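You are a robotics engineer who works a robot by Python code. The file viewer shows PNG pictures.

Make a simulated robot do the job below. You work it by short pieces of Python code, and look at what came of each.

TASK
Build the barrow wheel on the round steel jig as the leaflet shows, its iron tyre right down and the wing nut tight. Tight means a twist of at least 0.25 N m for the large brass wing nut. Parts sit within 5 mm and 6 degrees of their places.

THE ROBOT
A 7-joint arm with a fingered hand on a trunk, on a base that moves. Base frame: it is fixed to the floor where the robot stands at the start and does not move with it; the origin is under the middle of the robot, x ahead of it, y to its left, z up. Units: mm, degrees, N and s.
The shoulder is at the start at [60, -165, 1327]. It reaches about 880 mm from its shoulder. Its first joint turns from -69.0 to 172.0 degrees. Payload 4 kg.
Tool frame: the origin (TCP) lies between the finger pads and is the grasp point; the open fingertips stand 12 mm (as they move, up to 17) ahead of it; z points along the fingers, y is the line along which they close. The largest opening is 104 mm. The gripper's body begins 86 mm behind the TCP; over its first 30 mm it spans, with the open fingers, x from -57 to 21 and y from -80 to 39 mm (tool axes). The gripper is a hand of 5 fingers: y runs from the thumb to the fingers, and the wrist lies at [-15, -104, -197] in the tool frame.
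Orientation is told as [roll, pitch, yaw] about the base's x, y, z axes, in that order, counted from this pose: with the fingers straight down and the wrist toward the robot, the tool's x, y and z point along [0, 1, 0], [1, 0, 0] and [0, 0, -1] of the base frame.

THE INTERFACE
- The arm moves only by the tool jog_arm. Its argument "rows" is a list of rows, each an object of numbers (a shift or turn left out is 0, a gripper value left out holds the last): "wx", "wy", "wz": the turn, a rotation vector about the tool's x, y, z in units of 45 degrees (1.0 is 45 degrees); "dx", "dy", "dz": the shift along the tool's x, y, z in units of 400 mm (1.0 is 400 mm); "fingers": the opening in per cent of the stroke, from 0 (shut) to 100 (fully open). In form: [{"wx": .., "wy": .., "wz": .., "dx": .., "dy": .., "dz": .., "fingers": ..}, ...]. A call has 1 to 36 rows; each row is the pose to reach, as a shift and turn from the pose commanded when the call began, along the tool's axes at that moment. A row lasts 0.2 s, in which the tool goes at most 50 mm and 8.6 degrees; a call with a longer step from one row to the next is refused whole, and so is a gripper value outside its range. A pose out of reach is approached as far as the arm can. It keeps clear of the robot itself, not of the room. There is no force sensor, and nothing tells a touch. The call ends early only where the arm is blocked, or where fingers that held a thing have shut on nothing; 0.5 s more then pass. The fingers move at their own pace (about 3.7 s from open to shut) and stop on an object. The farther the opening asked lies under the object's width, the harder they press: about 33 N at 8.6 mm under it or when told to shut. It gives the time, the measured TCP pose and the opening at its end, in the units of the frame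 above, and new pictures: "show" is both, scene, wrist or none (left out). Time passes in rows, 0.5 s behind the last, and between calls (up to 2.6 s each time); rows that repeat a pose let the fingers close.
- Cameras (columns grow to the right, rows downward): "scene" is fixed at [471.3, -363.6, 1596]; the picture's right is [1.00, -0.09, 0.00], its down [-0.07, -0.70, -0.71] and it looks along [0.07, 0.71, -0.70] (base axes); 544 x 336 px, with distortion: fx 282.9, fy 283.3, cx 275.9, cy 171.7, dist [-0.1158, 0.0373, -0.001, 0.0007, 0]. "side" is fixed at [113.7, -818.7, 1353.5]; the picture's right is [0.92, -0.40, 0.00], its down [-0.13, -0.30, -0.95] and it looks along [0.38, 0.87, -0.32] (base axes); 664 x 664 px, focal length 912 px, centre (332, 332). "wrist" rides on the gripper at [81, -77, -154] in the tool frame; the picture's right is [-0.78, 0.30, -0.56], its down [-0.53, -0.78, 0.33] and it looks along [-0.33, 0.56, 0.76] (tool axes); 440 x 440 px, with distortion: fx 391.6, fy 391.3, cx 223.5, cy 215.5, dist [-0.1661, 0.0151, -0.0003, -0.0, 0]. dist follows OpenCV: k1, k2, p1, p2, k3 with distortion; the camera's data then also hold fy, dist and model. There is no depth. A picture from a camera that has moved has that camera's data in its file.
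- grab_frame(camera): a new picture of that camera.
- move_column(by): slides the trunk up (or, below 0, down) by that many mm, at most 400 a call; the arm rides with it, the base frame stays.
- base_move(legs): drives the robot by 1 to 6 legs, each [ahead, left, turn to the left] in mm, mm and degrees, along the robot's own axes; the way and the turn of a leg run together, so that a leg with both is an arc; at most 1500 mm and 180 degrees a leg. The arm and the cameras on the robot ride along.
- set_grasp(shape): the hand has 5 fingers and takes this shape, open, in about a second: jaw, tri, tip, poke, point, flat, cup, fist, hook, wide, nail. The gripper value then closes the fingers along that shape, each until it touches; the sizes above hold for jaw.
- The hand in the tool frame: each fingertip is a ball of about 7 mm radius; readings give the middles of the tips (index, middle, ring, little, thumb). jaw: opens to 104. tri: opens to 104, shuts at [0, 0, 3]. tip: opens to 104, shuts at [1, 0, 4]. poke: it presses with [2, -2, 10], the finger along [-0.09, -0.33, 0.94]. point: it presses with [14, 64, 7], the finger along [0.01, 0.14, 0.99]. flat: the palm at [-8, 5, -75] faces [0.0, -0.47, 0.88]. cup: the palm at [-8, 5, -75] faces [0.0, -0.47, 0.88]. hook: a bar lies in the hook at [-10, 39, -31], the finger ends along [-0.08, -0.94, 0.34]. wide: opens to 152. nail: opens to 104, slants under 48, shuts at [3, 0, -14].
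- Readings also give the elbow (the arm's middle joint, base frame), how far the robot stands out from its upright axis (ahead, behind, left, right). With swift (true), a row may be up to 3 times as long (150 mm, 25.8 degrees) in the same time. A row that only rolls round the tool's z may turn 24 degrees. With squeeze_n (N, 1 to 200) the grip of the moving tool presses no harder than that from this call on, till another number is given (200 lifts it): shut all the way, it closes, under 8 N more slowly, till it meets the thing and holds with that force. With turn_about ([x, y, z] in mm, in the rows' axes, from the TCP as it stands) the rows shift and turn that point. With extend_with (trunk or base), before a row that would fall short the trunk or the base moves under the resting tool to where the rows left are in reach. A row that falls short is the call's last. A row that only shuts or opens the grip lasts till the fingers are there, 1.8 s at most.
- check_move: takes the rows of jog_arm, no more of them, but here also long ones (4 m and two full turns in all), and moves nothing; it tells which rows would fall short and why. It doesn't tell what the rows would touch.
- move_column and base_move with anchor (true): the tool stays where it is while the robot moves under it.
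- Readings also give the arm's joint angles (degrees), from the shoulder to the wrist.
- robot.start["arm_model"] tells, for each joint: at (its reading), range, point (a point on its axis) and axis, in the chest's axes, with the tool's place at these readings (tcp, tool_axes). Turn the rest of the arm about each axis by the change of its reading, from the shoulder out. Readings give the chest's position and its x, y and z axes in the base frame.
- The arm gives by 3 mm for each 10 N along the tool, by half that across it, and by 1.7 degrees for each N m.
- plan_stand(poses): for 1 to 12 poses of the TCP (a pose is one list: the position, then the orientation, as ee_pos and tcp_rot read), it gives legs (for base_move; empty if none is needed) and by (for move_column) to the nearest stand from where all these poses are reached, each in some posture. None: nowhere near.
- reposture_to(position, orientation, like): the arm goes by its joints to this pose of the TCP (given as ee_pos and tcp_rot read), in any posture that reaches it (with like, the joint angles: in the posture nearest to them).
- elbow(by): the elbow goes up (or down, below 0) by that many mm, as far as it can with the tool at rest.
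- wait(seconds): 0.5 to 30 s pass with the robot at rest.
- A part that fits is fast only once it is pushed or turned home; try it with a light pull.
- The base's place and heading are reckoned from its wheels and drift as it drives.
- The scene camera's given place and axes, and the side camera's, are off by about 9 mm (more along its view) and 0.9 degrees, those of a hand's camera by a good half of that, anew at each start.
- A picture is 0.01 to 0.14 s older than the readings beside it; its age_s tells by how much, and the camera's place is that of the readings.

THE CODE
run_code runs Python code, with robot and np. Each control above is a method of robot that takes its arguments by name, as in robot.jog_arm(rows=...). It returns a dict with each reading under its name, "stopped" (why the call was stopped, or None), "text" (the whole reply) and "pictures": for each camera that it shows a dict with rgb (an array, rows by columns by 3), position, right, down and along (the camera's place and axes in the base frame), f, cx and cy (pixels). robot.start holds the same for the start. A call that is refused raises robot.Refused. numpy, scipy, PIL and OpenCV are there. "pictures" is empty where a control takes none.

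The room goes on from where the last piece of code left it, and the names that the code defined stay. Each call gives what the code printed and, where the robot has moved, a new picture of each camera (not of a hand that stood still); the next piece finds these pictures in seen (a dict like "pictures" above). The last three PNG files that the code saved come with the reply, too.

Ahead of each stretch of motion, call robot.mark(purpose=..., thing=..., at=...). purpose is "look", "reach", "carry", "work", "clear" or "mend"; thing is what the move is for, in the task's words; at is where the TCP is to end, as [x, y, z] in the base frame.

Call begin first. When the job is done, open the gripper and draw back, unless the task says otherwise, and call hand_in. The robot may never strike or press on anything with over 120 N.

Request:
begin()

```text
The code runs in /workdir/runs/start0.
time: 0.0
ee_pos: [250.9, 186.0, 981.7]
tcp_rot: [-0.1, -0.1, -0.1]
gripper_width: 103.9
shape: jaw
fingertips: [[5.7, 58.2, 3.5], [-10.6, 59.4, 3.7], [-28.0, 59.9, 0.3], [-43.5, 56.7, -18.7], [0.3, -58.8, 2.1]]
joint angles: [6.3, -9.5, -77.2, 117.3, -35.5, -114.4, 58.7]
elbow: [101.2, -91.4, 996.8]
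trunk travel left (down, up): [-822.0, 88.0]
robot x, y, heading: [-1.4, -4.5, 0.0]
stands out: [327.0, 240.0, 240.0, 240.0]
chest position: [1.4, -0.8, 1326.3]
chest axes: [[1.0, 0.0, -0.0007], [0.0, 1.0, 0.0001], [0.0007, -0.0001, 1.0]]
at 0 s; pictures: scene, wrist, side
```

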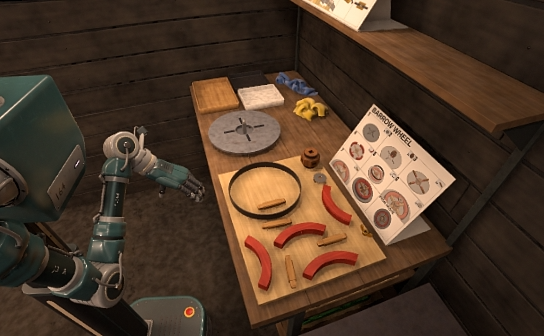

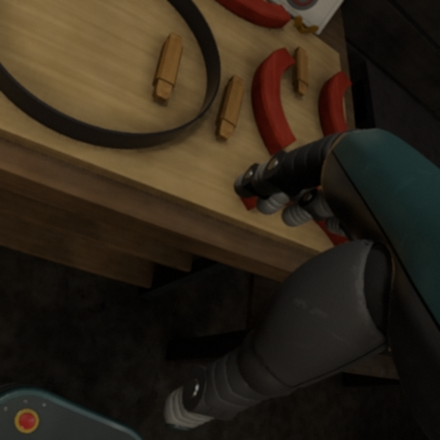

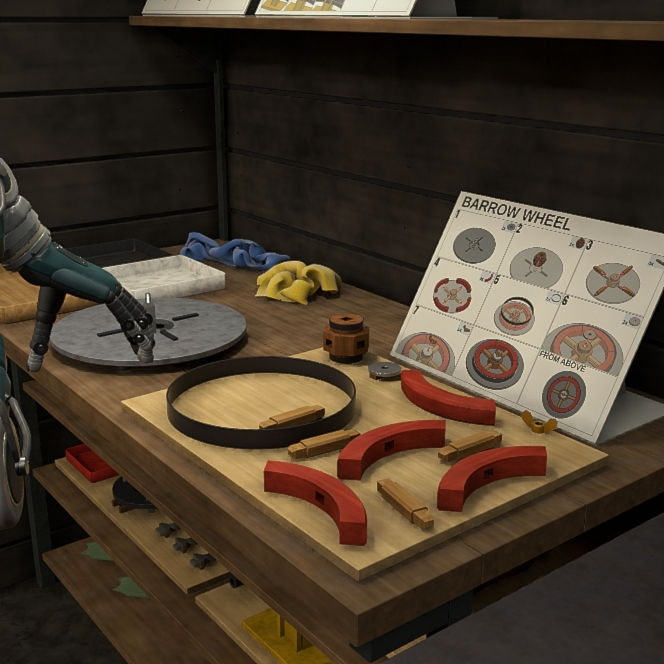

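```python
import cv2, json
from PIL import Image
print(robot.start.keys())
print(robot.start['text'])
print(robot.start['arm_model'])
P=robot.start['pictures']
for k,v in P.items():
    print(k,{a:b for a,b in v.items() if a!='rgb'})
def crop(img,x0,y0,x1,y1,s,name):
    im=Image.fromarray(img[y0:y1,x0:x1]).resize((int((x1-x0)*s),int((y1-y0)*s)),Image.LANCZOS); im.save(name)
crop(P['side']['rgb'],380,180,664,450,4,'a.png')
crop(P['scene']['rgb'],180,60,470,320,4,'b.png')
crop(P['side']['rgb'],30,270,620,590,2.2,'c.png')
```

```text
dict_keys(['stopped', 'text', 'time', 'ee_pos', 'tcp_rot', 'gripper_width', 'shape', 'fingertips', 'joint angles', 'elbow', 'trunk travel left (down, up)', 'robot x, y, heading', 'stands out', 'chest position', 'chest axes', 'pictures', 'arm_model'])
time: 0.0
ee_pos: [250.9, 186.0, 981.7]
tcp_rot: [-0.1, -0.1, -0.1]
gripper_width: 103.9
shape: jaw
fingertips: [[5.7, 58.2, 3.5], [-10.6, 59.4, 3.7], [-28.0, 59.9, 0.3], [-43.5, 56.7, -18.7], [0.3, -58.8, 2.1]]
joint angles: [6.3, -9.5, -77.2, 117.3, -35.5, -114.4, 58.7]
elbow: [101.2, -91.4, 996.8]
trunk travel left (down, up): [-822.0, 88.0]
robot x, y, heading: [-1.4, -4.5, 0.0]
stands out: [327.0, 240.0, 240.0, 240.0]
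chest position: [1.4, -0.8, 1326.3]
chest axes: [[1.0, 0.0, -0.0007], [0.0, 1.0, 0.0001], [0.0007, -0.0001, 1.0]]
{'at': [6.31, -9.54, -77.24, 117.26, -35.54, -114.37, 58.71], 'range': [[-66.0, 170.0], [-23.0, 147.0], [-147.0, 147.0], [2.0, 144.0], [-164.0, 164.0], [-115.0, 115.0], [-172.0, 172.0]], 'point': [[59.1, -94.8, 0.0], [59.1, -164.8, 0.0], [70.2, -147.9, -100.0], [100.2, -89.2, -329.6], [117.2, 2.3, -282.5], [145.3, 171.8, -149.0], [178.5, 171.8, -192.9]], 'axis': [[0.0, -1.0, 0.0001], [-0.9939, 0.0, -0.1106], [0.1091, 0.1657, -0.9801], [0.9734, -0.2177, 0.0715], [0.1292, 0.7791, 0.6134], [0.682, -0.5189, 0.5154], [0.6024, -0.001, -0.7982]], 'slides': [False, False, False, False, False, False, False], 'tcp': [249.9, 186.6, -346.2], 'tool_axes': [[0.0002, 1.0, -0.0011], [1.0, -0.0002, 0.0008], [0.0008, -0.0011, -1.0]]}
scene {'position': array([ 471.3, -363.6, 1596. ]), 'right': array([ 0.9955, -0.0944,  0.    ]), 'down': array([-0.0661, -0.6975, -0.7136]), 'along': array([ 0.0674,  0.7104, -0.7006]), 'f': 282.9, 'cx': 275.9, 'cy': 171.7, 'fy': 283.3, 'dist': array([-0.1158,  0.0373, -0.001 ,  0.0007,  0.    ]), 'model': 'radial', 'age_s': 0.063}
wrist {'position': array([ 175.4,  266.8, 1134.7]), 'right': array([ 0.2963, -0.7762,  0.5565]), 'down': array([-0.7762, -0.5352, -0.3332]), 'along': array([ 0.5565, -0.3333, -0.7611]), 'f': 391.6, 'cx': 223.5, 'cy': 215.5, 'fy': 391.3, 'dist': array([-0.1661,  0.0151, -0.0003, -0.    ,  0.    ]), 'model': 'radial', 'age_s': 0.05}
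side {'position': array([ 113.7, -818.7, 1353.5]), 'right': array([ 0.9182, -0.396 ,  0.    ]), 'down': array([-0.1273, -0.2951, -0.9469]), 'along': array([ 0.375 ,  0.8695, -0.3214]), 'f': 912.2, 'cx': 332.0, 'cy': 332.0, 'age_s': 0.097}
at 0 s; pictures: a.png, b.png, c.png
```

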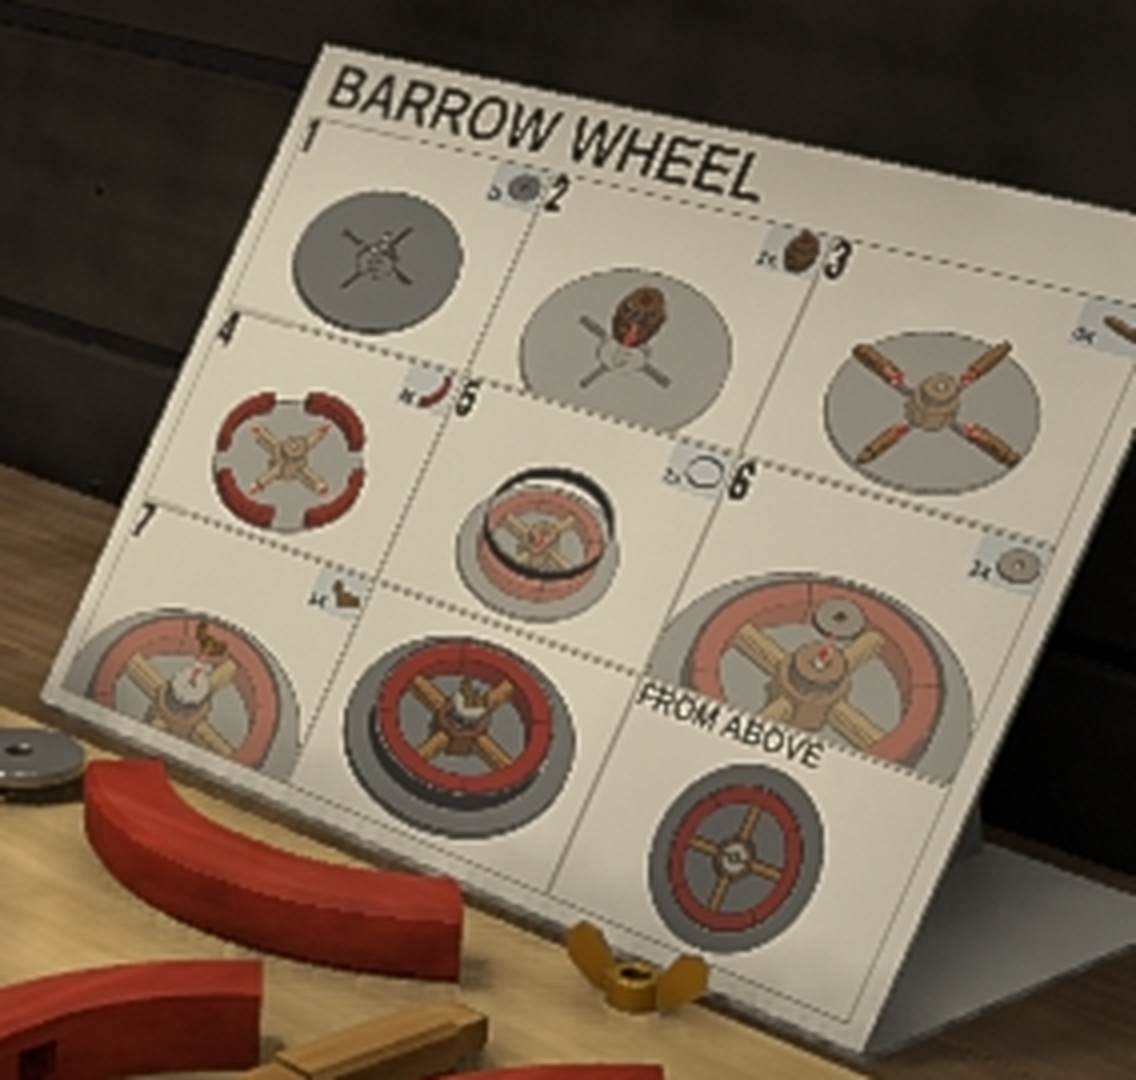

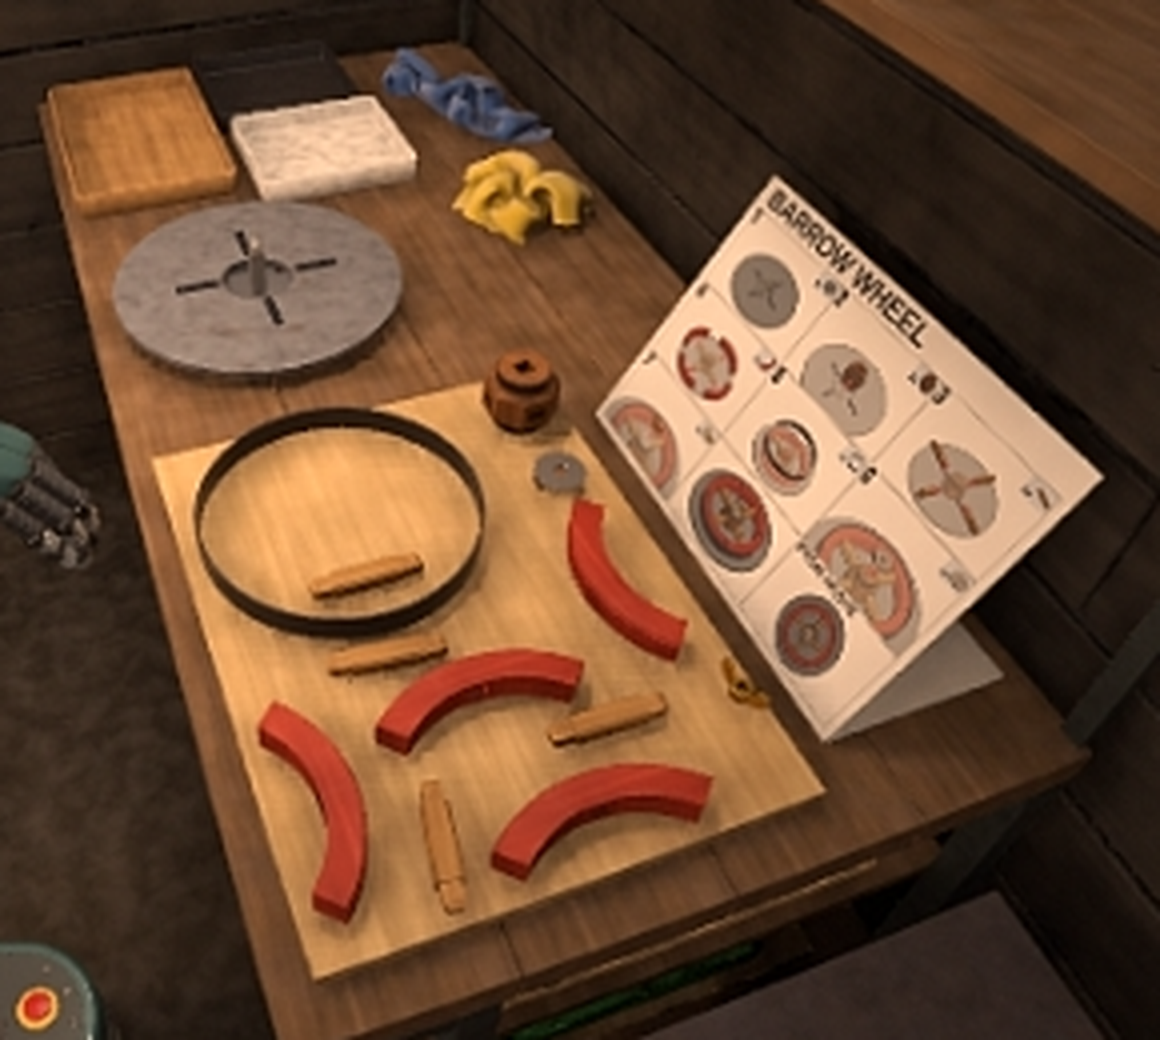

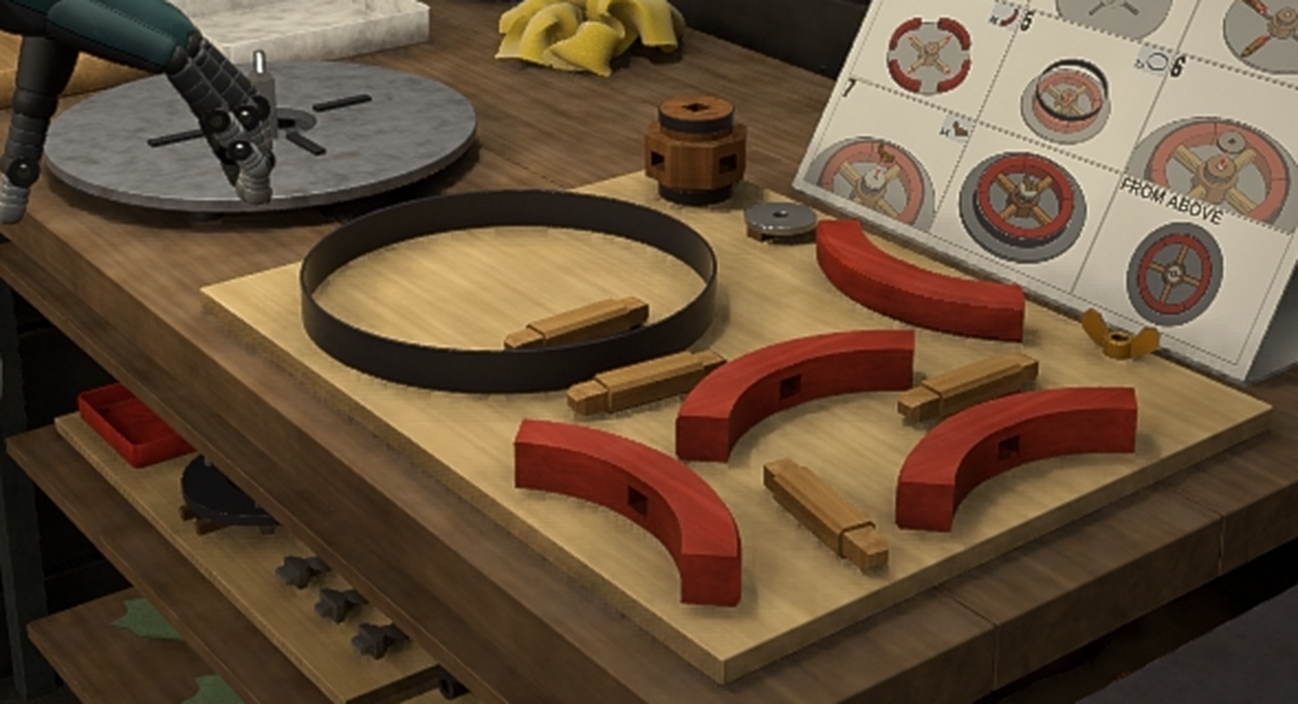

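```python
def grab(cam):
    r=robot.grab_frame(camera=cam); return r['pictures'][cam]
def avg(cam,n=6):
    ps=[grab(cam) for i in range(n)]
    p=dict(ps[-1]); p['rgb']=np.mean([q['rgb'].astype(float) for q in ps],0).round().astype(np.uint8)
    print(cam,'diff',np.abs(ps[0]['rgb'].astype(float)-ps[1]['rgb']).mean())
    return p
S0=avg('side',4); C0=avg('scene',4); W0=avg('wrist',4)
def zoom(p,x0,y0,x1,y1,s,name,pts=None,step=10,gamma=1.0,lines=None,grid=True):
    img=p['rgb'] if isinstance(p,dict) else p
    x0=int(max(x0,0));y0=int(max(y0,0));x1=int(min(x1,img.shape[1]));y1=int(min(y1,img.shape[0]))
    c=img[y0:y1,x0:x1]
    if gamma!=1: c=(255*(c/255.)**gamma).astype(np.uint8)
    im=cv2.resize(c,None,fx=s,fy=s,interpolation=cv2.INTER_CUBIC)
    im=np.ascontiguousarray(im)
    T=lambda u,v:((u-x0+0.5)*s-0.5,(v-y0+0.5)*s-0.5)
    if grid:
      for u in range((x0//step+1)*step,x1,step):
        X=int(round(T(u,0)[0])); cv2.line(im,(X,0),(X,8),(0,255,255),1); cv2.putText(im,str(u),(X-12,20),0,0.38,(0,255,255),1)
      for v in range((y0//step+1)*step,y1,step):
        Y=int(round(T(0,v)[1])); cv2.line(im,(0,Y),(8,Y),(0,255,255),1); cv2.putText(im,str(v),(10,Y+4),0,0.38,(0,255,255),1)
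    if pts is not None:
        for q in pts:
            X,Y=T(*q); cv2.circle(im,(int(round(X)),int(round(Y))),2,(0,255,0),-1)
    if lines is not None:
        for L in lines:
            L=np.array([T(*q) for q in L]); 
            if np.abs(L).max()<1e5: cv2.polylines(im,[np.round(L*16).astype(np.int32)],False,(0,255,0),1,cv2.LINE_AA,4)
    if name: Image.fromarray(im).save(name)
    return im
zoom(S0,300,300,420,400,9,'a.png',gamma=0.7)
zoom(S0,40,270,260,380,5,'b.png',gamma=0.8)
zoom(C0,200,100,290,165,12,'c.png')
```

```text
side diff 0.7972961121594813
scene diff 0.8192620798319328
wrist diff 0.9499862258953168
at 0 s; pictures: a.png, b.png, c.png
```

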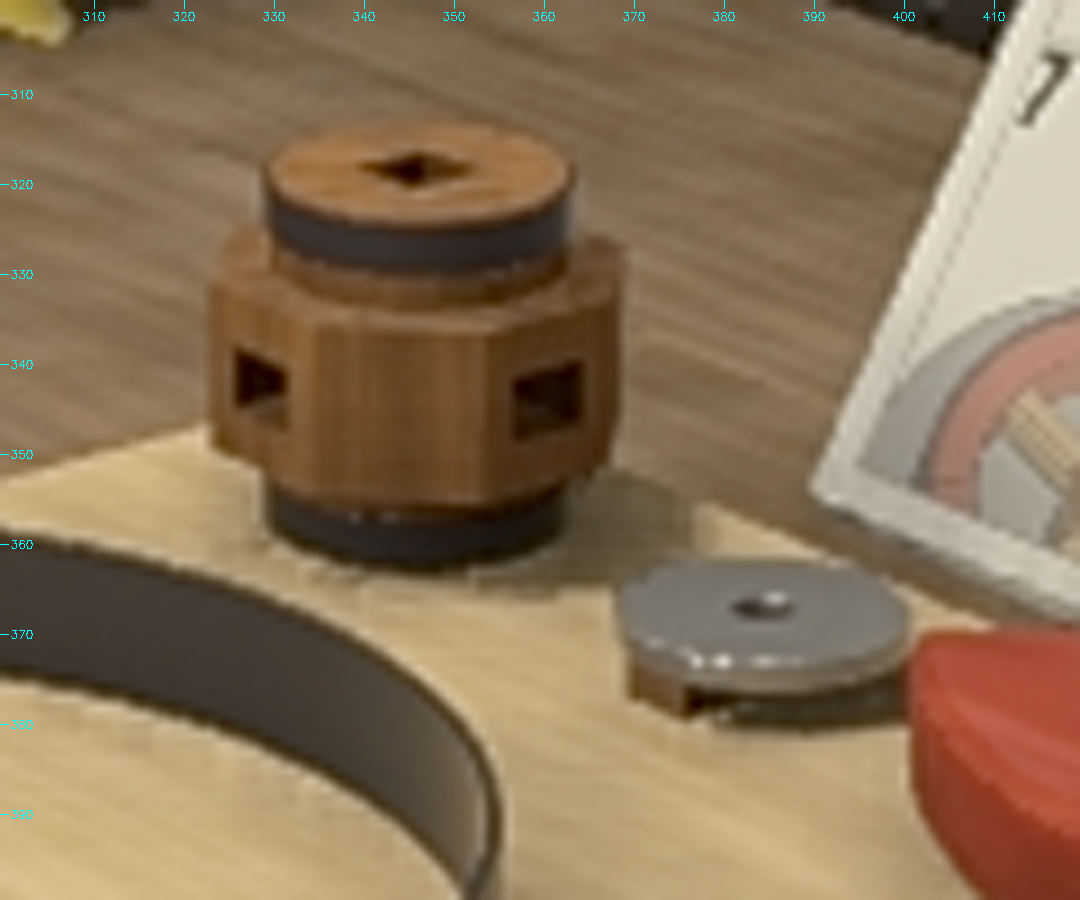

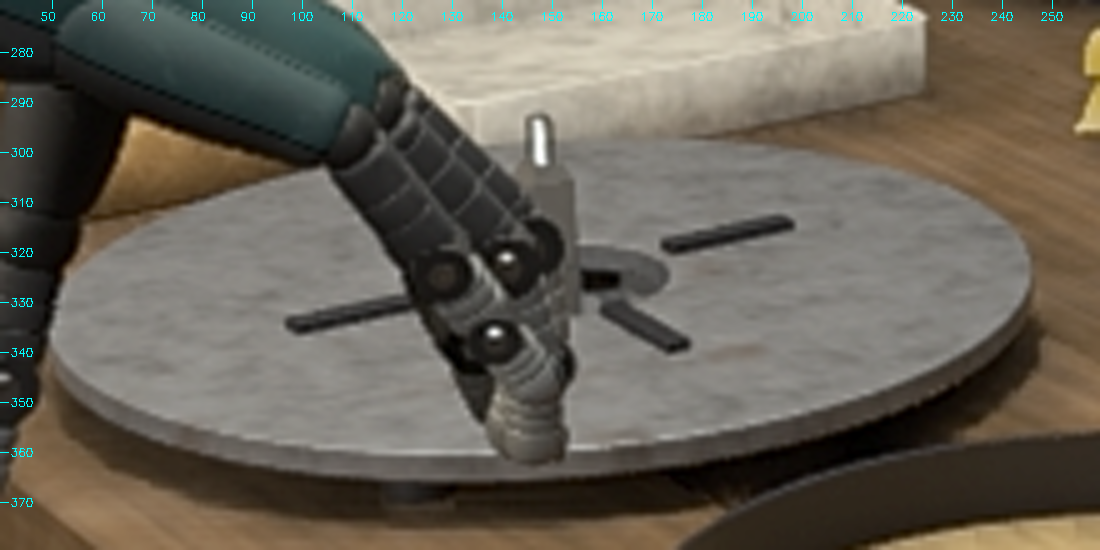

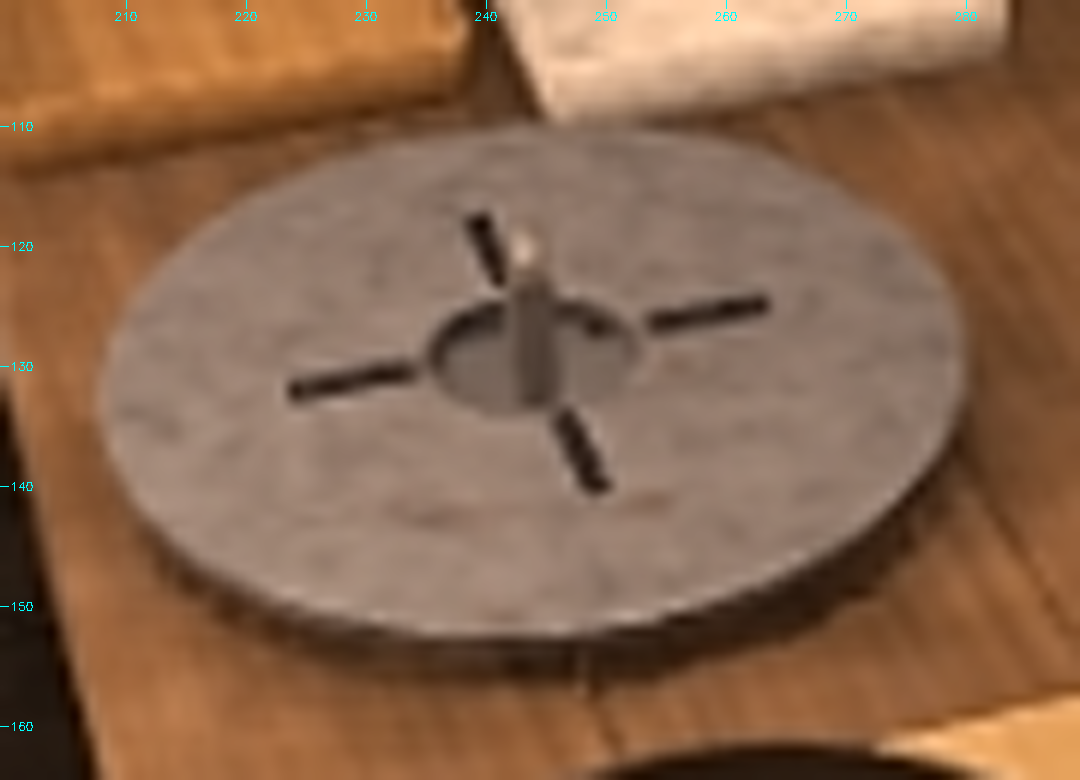

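```python
src=np.float32([[460.5,190.8],[690,240],[596,443],[390,354]])
# estimate 4th corner by line intersection
def inter(a,b,c,d):
    l1=np.cross([*a,1],[*b,1]);l2=np.cross([*c,1],[*d,1]);p=np.cross(l1,l2);return p[:2]/p[2]
src[1]=inter((460.5,190.8),(663,233),(596,443),(663,272.5))
H=cv2.getPerspectiveTransform(src,np.float32([[0,0],[1500,0],[1500,1100],[0,1100]]))
im=cv2.warpPerspective(S0['rgb'],H,(1500,1100),flags=cv2.INTER_CUBIC); Image.fromarray(im).save('a.png')
zoom(S0,250,390,450,560,6,'b.png',gamma=0.8)
zoom(S0,390,360,580,530,6,'c.png',gamma=0.8)
```

```text
at 0 s; pictures: a.png, b.png, c.png
```

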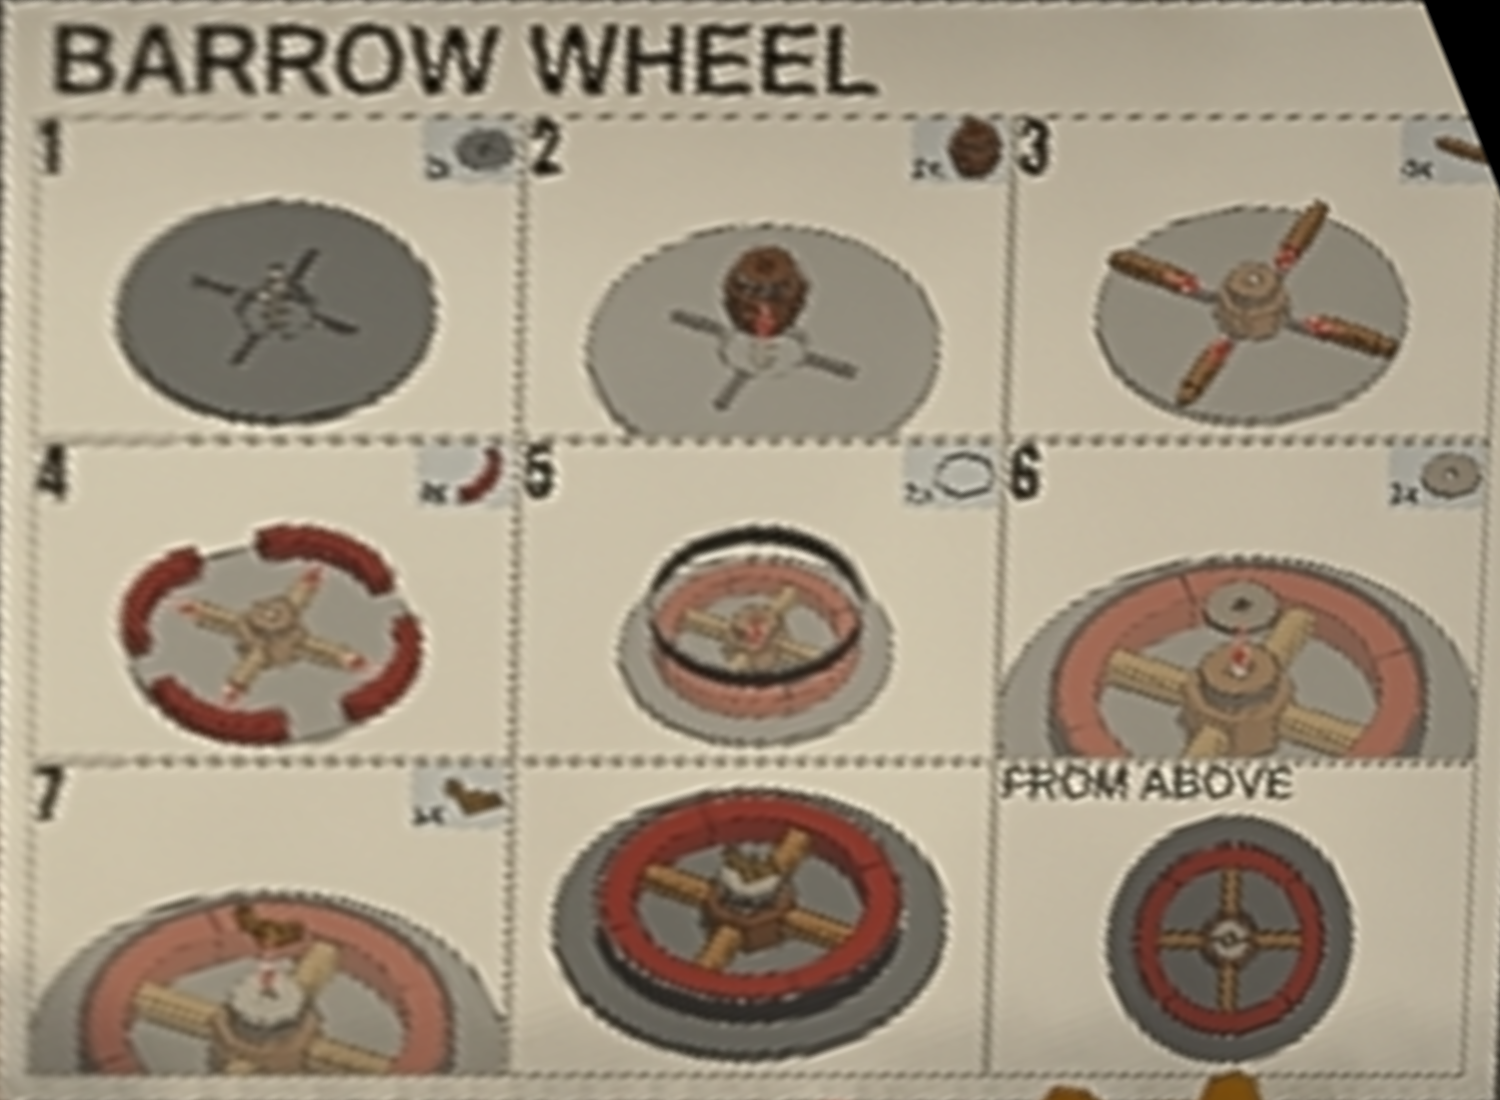

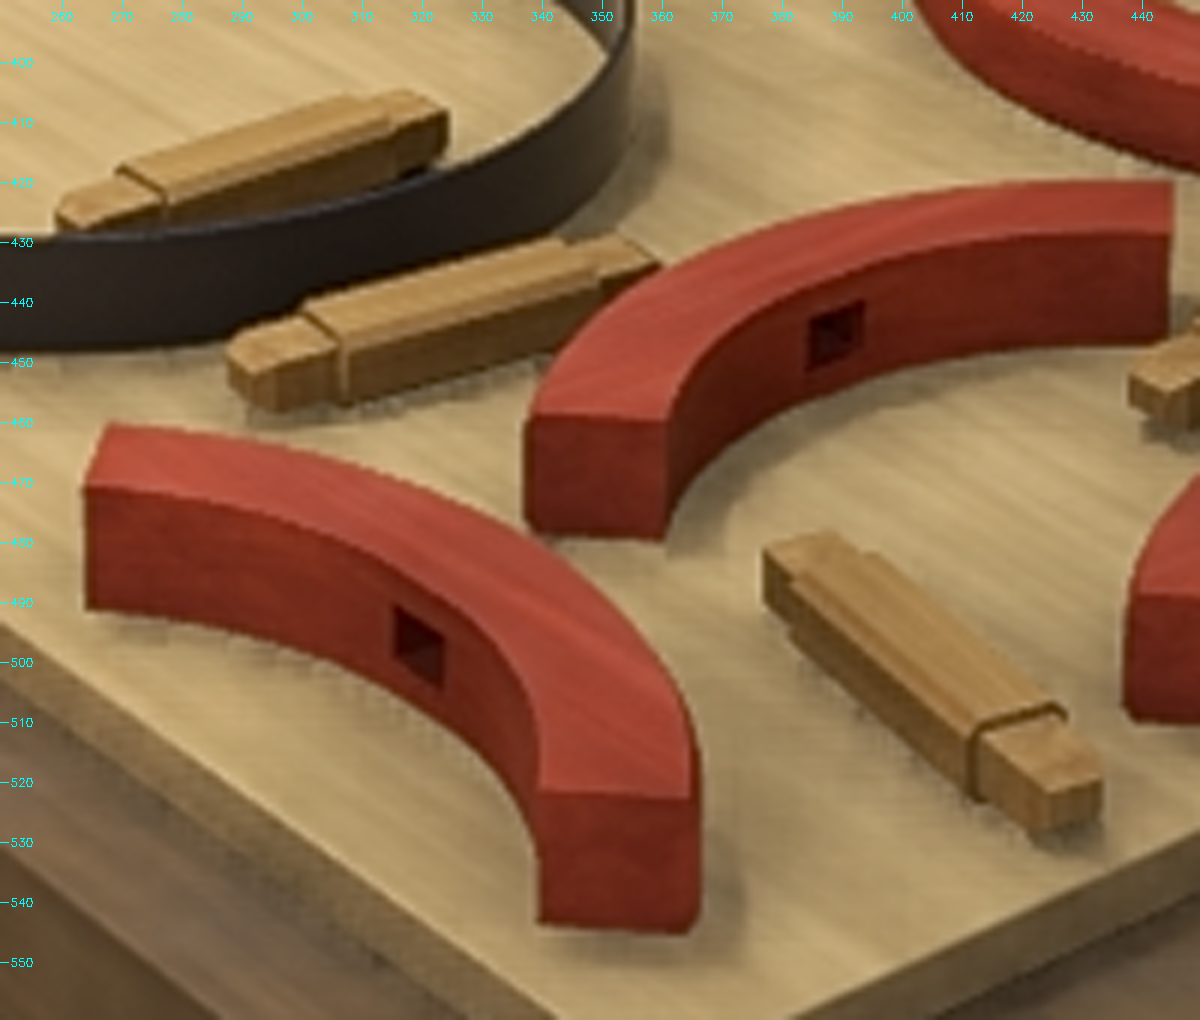

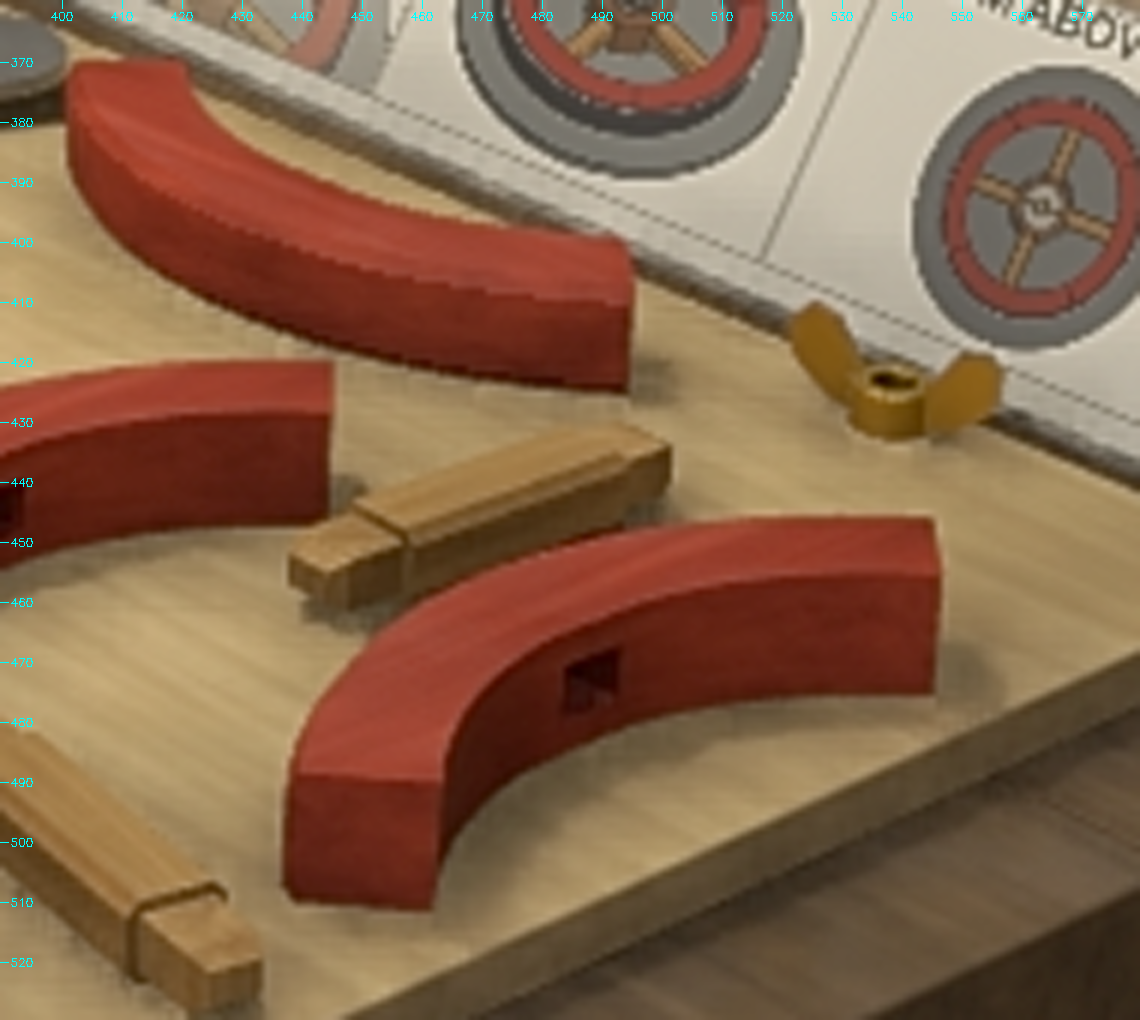

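```python
zoom(C0,210,140,400,315,7,'a.png')
zoom(W0,120,0,370,260,5,'b.png',gamma=0.6)
zoom(S0,100,330,380,600,4.5,'c.png',gamma=0.8)
```

```text
at 0 s; pictures: a.png, b.png, c.png
```

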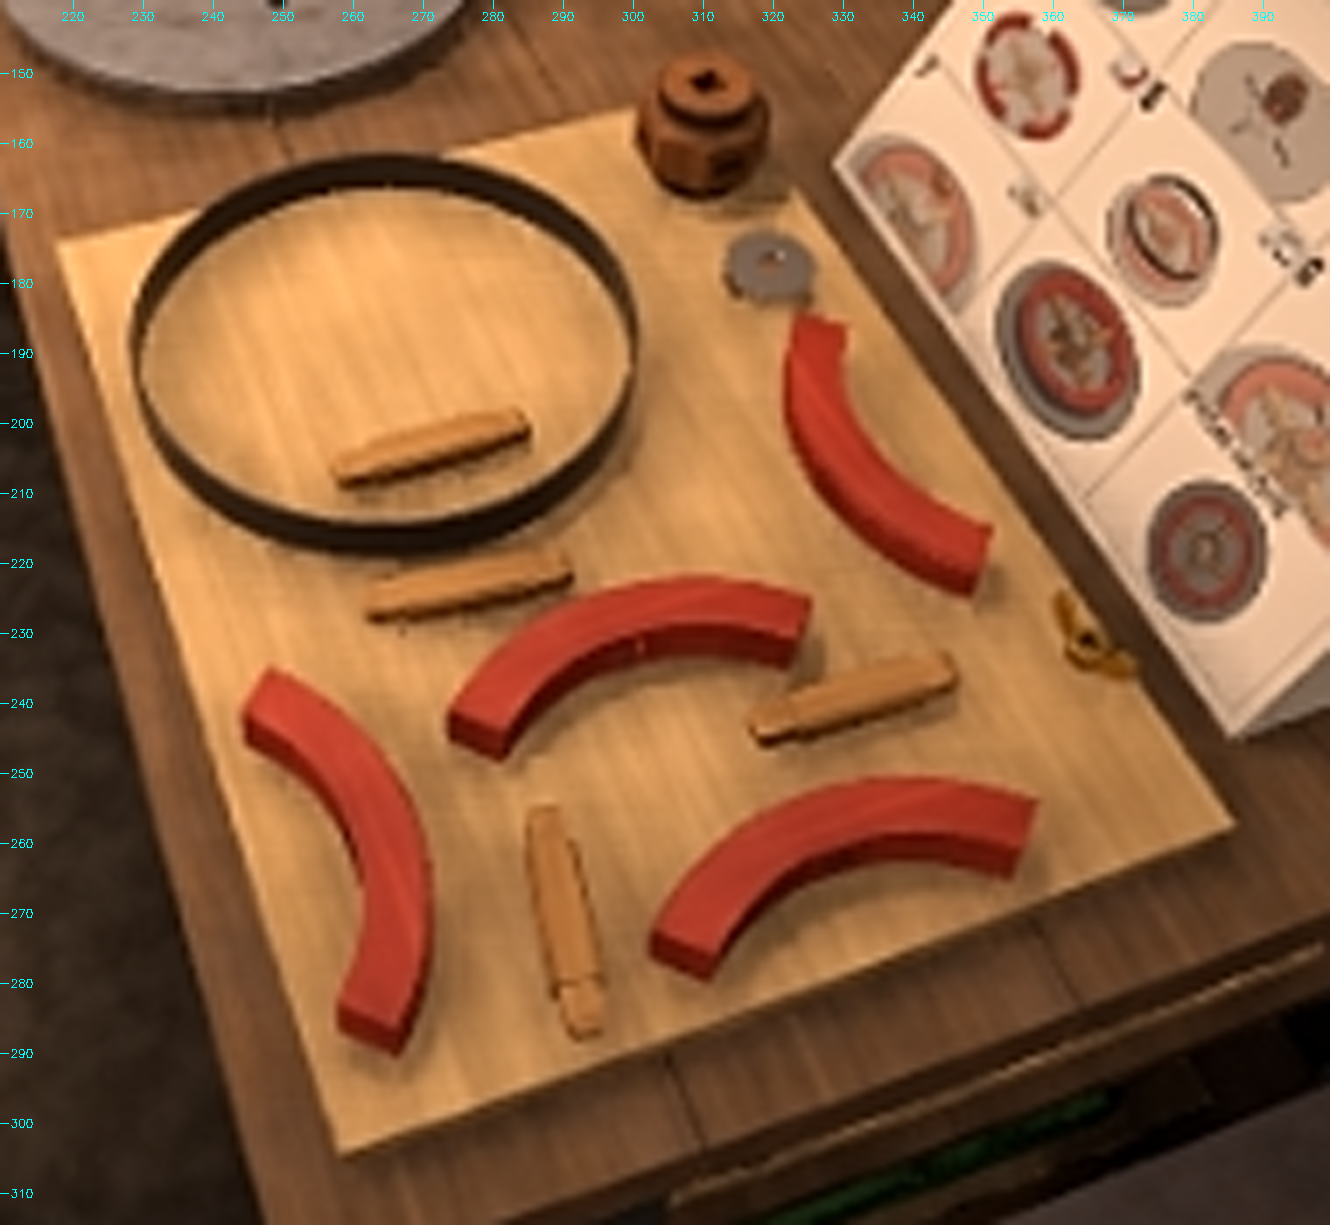

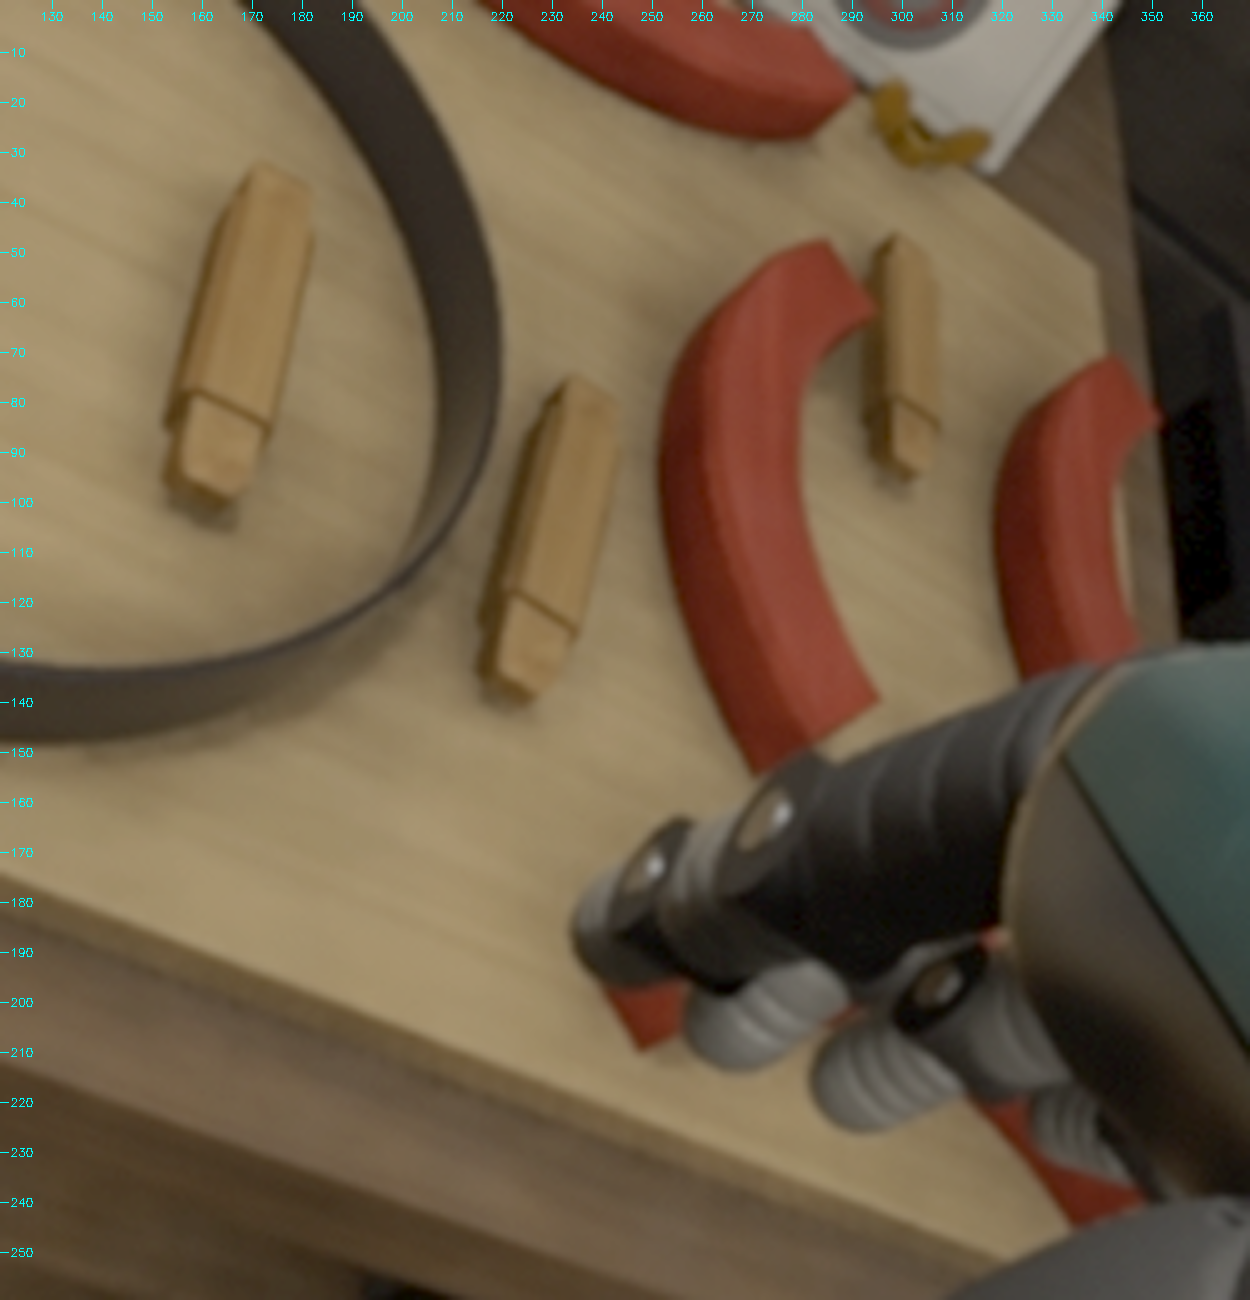

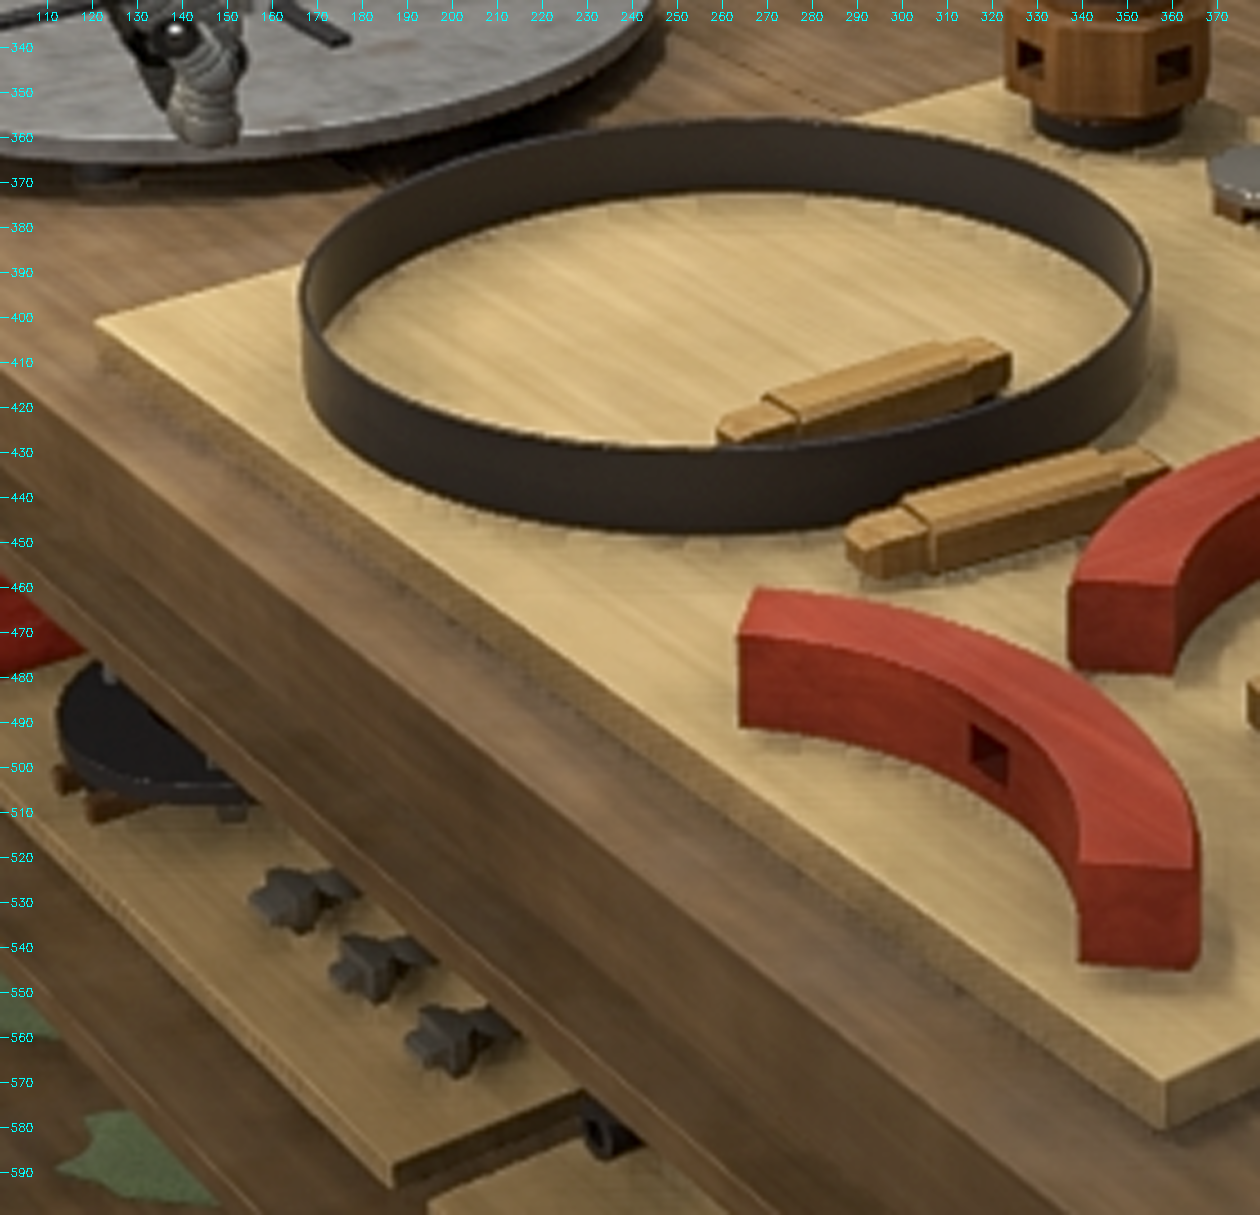

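```python
from scipy.spatial.transform import Rotation as Rot
from scipy.optimize import least_squares
np.set_printoptions(precision=2,suppress=True,linewidth=160)
def camR(p):
    R=np.array([p['right'],p['down'],p['along']]).T
    U,_,Vt=np.linalg.svd(R); return U@Vt
class Cam:
    def __init__(s,p,R=None,t=None):
        s.p=p; s.R=camR(p) if R is None else R; s.t=np.array(p['position'],float) if t is None else t
        s.fx=p['f']; s.fy=p.get('fy',p['f']); s.cx=p['cx']; s.cy=p['cy']; s.d=np.array(p.get('dist',np.zeros(5)),float); s.rgb=p['rgb']
    def moved(s,x):
        return Cam(s.p,s.R@Rot.from_rotvec(np.radians(x[3:6])).as_matrix(),s.t+s.R@x[:3])
    def proj(s,X):
        X=np.asarray(X,float); c=(X-s.t)@s.R; x=c[...,0]/c[...,2]; y=c[...,1]/c[...,2]
        r2=x*x+y*y; k1,k2,p1,p2,k3=s.d; f=1+k1*r2+k2*r2**2+k3*r2**3
        xd=x*f+2*p1*x*y+p2*(r2+2*x*x); yd=y*f+p1*(r2+2*y*y)+2*p2*x*y
        return np.stack([s.fx*xd+s.cx,s.fy*yd+s.cy],-1)
    def ray(s,uv):
        K=np.array([[s.fx,0,s.cx],[0,s.fy,s.cy],[0,0,1]])
        q=cv2.undistortPointsIter(np.array(uv,float).reshape(-1,1,2),K,s.d,None,None,(3,50,1e-9)).reshape(-1,2)
        d=np.c_[q,np.ones(len(q))]@s.R.T; d/=np.linalg.norm(d,axis=1)[:,None]
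        return d if np.ndim(uv)>1 else d[0]
    def onz(s,uv,z):
        d=s.ray(uv); return s.t+d*((z-s.t[2])/d[...,2])[...,None]
def tri(obs):
    A=np.zeros((3,3));b=np.zeros(3)
    for c,uv in obs:
        d=c.ray(uv);M=np.eye(3)-np.outer(d,d);A+=M;b+=M@c.t
    X=np.linalg.solve(A,b)
    r=least_squares(lambda X:np.concatenate([c.proj(X)-uv for c,uv in obs]),X)
    return r.x,r.fun
def Z(x0,y0,s): return lambda X,Y:np.array([x0+(X+0.5)/s-0.5,y0+(Y+0.5)/s-0.5])
sb=Z(250,390,6);sc=Z(390,360,6);sd=Z(100,330,4.5);ca=Z(210,140,7);wb=Z(120,0,5);sj=Z(40,270,5);cj=Z(200,100,12);sh=Z(300,300,9)
OB={
'F1fo':{'S':sb(105,424),'C':ca(273,667)},'F1fi':{'S':sb(84,486),'C':ca(243,712)},'F1ni':{'S':sb(541,791),'C':ca(338,1010)},'F1no':{'S':sb(690,798),'C':ca(400,1030)},
'F2no':{'S':sb(530,416),'C':ca(448,716)},'F2ni':{'S':sb(668,420),'C':ca(503,735),'W':wb(880,699)},'F2fo':{'S':sb(1172,182),'C':ca(811,598),'W':wb(828,240)},'F2fi':{'S':sb(1173,234),'C':ca(798,640),'W':wb(876,315)},
'F3no':{'S':sc(294,774),'C':ca(652,935)},'F3ni':{'S':sc(443,780),'C':ca(712,958)},'F3fo':{'S':sc(933,518),'C':ca(1038,801),'W':wb(1115,355)},'F3fi':{'S':sc(941,574),'C':ca(1020,850),'W':wb(1160,420)},
'F4fo':{'S':sc(72,63),'C':ca(797,314)},'F4fi':{'S':sc(184,61),'C':ca(847,325)},'F4ni':{'S':sc(620,240),'C':ca(993,527)},'F4no':{'S':sc(633,300),'C':ca(978,570)},
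'B1':{'S':sd(95,319),'C':ca(57,243)},'B2':{'S':sd(1165,1081),'C':ca(342,1157)},'B3':{'S':np.array([608,455.]),'C':ca(1237,825),'W':wb(1098,270)},
'B4':{'S':sb(86,608),'W':wb(640,1051)},
'hub':{'S':sh(416,169),'C':ca(704,80)},'wash':{'S':sh(763,606),'C':ca(771,262)},'nut':{'S':sc(888,380),'C':ca(1087,638),'W':wb(921,135)},
'stud':{'S':sj(540,116),'C':cj(522,228)},'rxp':{'S':sj(790,219),'C':cj(770,302)},'rxm':{'S':sj(289,322),'C':cj(288,390)},'rym':{'S':sj(680,345),'C':cj(600,490)},
'L1':{'S':np.array([460.5,190.8]),'C':np.array([373.3,103.6])},
}
cam0={'S':Cam(S0),'C':Cam(C0),'W':Cam(W0)}
X0={k:tri([(cam0[c],uv) for c,uv in o.items()]) for k,o in OB.items()}
names=list(OB)
def res(x,show=False):
    cs={c:cam0[c].moved(x[6*i:6*i+6]) for i,c in enumerate('SCW')}
    r=[x[0:3]/np.array([5,5,8]),x[3:6]/0.55,x[6:9]/np.array([5,5,8]),x[9:12]/0.55,x[12:15]/3,x[15:18]/0.3]
    zf,zb=x[18:20]
    for j,k in enumerate(names):
        X=x[20+3*j:23+3*j]
        e=np.concatenate([(cs[c].proj(X)-uv)/0.4 for c,uv in OB[k].items()]); r.append(e)
        if k[0]=='F': r.append([(X[2]-zf)/0.2])
        if k[0]=='B': r.append([(X[2]-zb)/0.2])
        if show: print(k,X,e*0.4)
    return np.concatenate(r)
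x=np.r_[np.zeros(18),880,860,np.concatenate([X0[k][0] for k in names])]
s=least_squares(res,x,loss='soft_l1');res(s.x,True);print(s.x[:20])
cs={c:cam0[c].moved(s.x[6*i:6*i+6]) for i,c in enumerate('SCW')}
PT={k:s.x[20+3*j:23+3*j] for j,k in enumerate(names)}
xcal0=s.x[:20].copy()
```

```text
F1fo [440.71 124.9  844.91] [ 0.1  -0.25 -0.57  0.22]
F1fi [428.14 101.88 844.91] [ 0.03 -0.25 -0.19  0.34]
F1ni [463.97 -36.32 844.96] [ 0.09  0.15 -0.17 -0.4 ]
F1no [487.27 -47.86 844.92] [ 0.09 -0.14 -0.4   0.1 ]
F2no [519.43  94.74 844.96] [-0.01  0.14  0.09 -0.17]
F2ni [544.15  83.41 844.88] [-0.24 -0.09  0.54 -0.25  0.35  0.01]
F2fo [694.04 142.83 844.99] [ 0.01  0.07  0.34  0.02 -0.25  0.15]
F2fi [681.14 119.95 844.95] [ 0.08 -0.05 -0.27  0.2  -0.05 -0.05]
F3no [594.38 -15.1  844.98] [-0.04  0.28  0.21 -0.34]
F3ni [618.85 -27.79 844.98] [-0.12  0.29  0.81 -0.21]
F3fo [770.18  29.18 844.89] [-0.13 -0.07  0.07 -0.02  0.45 -0.11]
F3fi [756.21   6.9  845.  ] [ 0.    0.09  0.21  0.02 -0.32  0.12]
F4fo [723.8  322.82 844.95] [-0.02  0.08  0.07 -0.08]
F4fi [749.99 313.01 844.96] [-0.11  0.19  0.4  -0.13]
F4ni [789.67 176.19 844.94] [ 0.05  0.01 -0.11 -0.07]
F4no [774.52 147.56 844.91] [-0.01 -0.45 -0.07  1.05]
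B1 [325.51 432.86 817.42] [-0.06 -0.03  0.17  0.1 ]
B2 [462.7  -86.39 817.41] [-0.02 -0.05  0.03  0.1 ]
B3 [865.94  22.85 817.38] [ 0.2  -0.49 -0.53 -0.07 -0.04  0.27]
B4 [428.21 102.31 817.46] [ 0.03  0.17 -0.09 -0.03]
hub [696.11 466.38 886.08] [-0.13 -0.05  0.37  0.18]
wash [721.21 374.44 831.9 ] [ 0.02  0.01 -0.04 -0.03]
nut [823.43 117.39 828.64] [-0.09  0.08  0.01  0.56  0.06 -0.31]
stud [430.59 708.   891.25] [ 0.04  0.02 -0.09 -0.07]
rxp [524.14 734.63 834.47] [ 0.06  0.03 -0.14 -0.1 ]
rxm [337.94 690.54 833.98] [-0.   -0.    0.01  0.01]
rym [455.12 622.33 832.41] [ 0.05  0.03 -0.14 -0.09]
L1 [ 924.48  510.13 1069.18] [ 0.11  0.03 -0.25 -0.12]
[ -1.23   0.61  21.46  -0.42   0.21  -0.39   5.41  -1.29 -15.17   0.15   0.21  -0.79  -0.24   1.58  -0.17  -0.3   -0.07   0.04 844.94 817.42]
at 0 s; pictures: none, as the robot has not moved
```

```python
def ortho(c,z,x0,x1,y0,y1,s,name=None,step=100,gamma=0.8):
    # picture: up = +x, left = +y
    xs=np.arange(x1,x0,-1/s);ys=np.arange(y1,y0,-1/s)
    G=np.stack(np.broadcast_arrays(xs[:,None],ys[None,:],z),-1).astype(float)
    uv=c.proj(G).astype(np.float32)
    cc=(G-c.t)@c.R; bad=(cc[...,2]<10)|(np.hypot(cc[...,0],cc[...,1])>1.3*cc[...,2]); uv[bad]=-100
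    im=cv2.remap((255*(c.rgb/255.)**gamma).astype(np.uint8),uv[...,0],uv[...,1],cv2.INTER_CUBIC)
    for X in range(int(np.ceil(x0/step))*step,int(x1),step):
        r=int((x1-X)*s); cv2.putText(im,str(X),(2,r+4),0,0.4,(0,255,255),1)
        for Y in range(int(np.ceil(y0/step))*step,int(y1),step):
            q=int((y1-Y)*s); cv2.drawMarker(im,(q,r),(0,255,255),0,7,1)
    for Y in range(int(np.ceil(y0/step))*step,int(y1),step):
        cv2.putText(im,str(Y),(int((y1-Y)*s)-12,12),0,0.4,(0,255,255),1)
    if name: Image.fromarray(im).save(name)
    return im
print(cs['S'].onz(sd(1165,1130),805))
ortho(cs['C'],805,0,1100,-300,1300,0.9,'a.png')
zoom(C0,0,180,330,336,4,'b.png',gamma=0.55)
zoom(S0,0,330,470,664,2.6,'c.png',gamma=0.55,step=20)
```

```text
[462.6  -87.15 805.  ]
at 0 s; pictures: a.png, b.png, c.png
```

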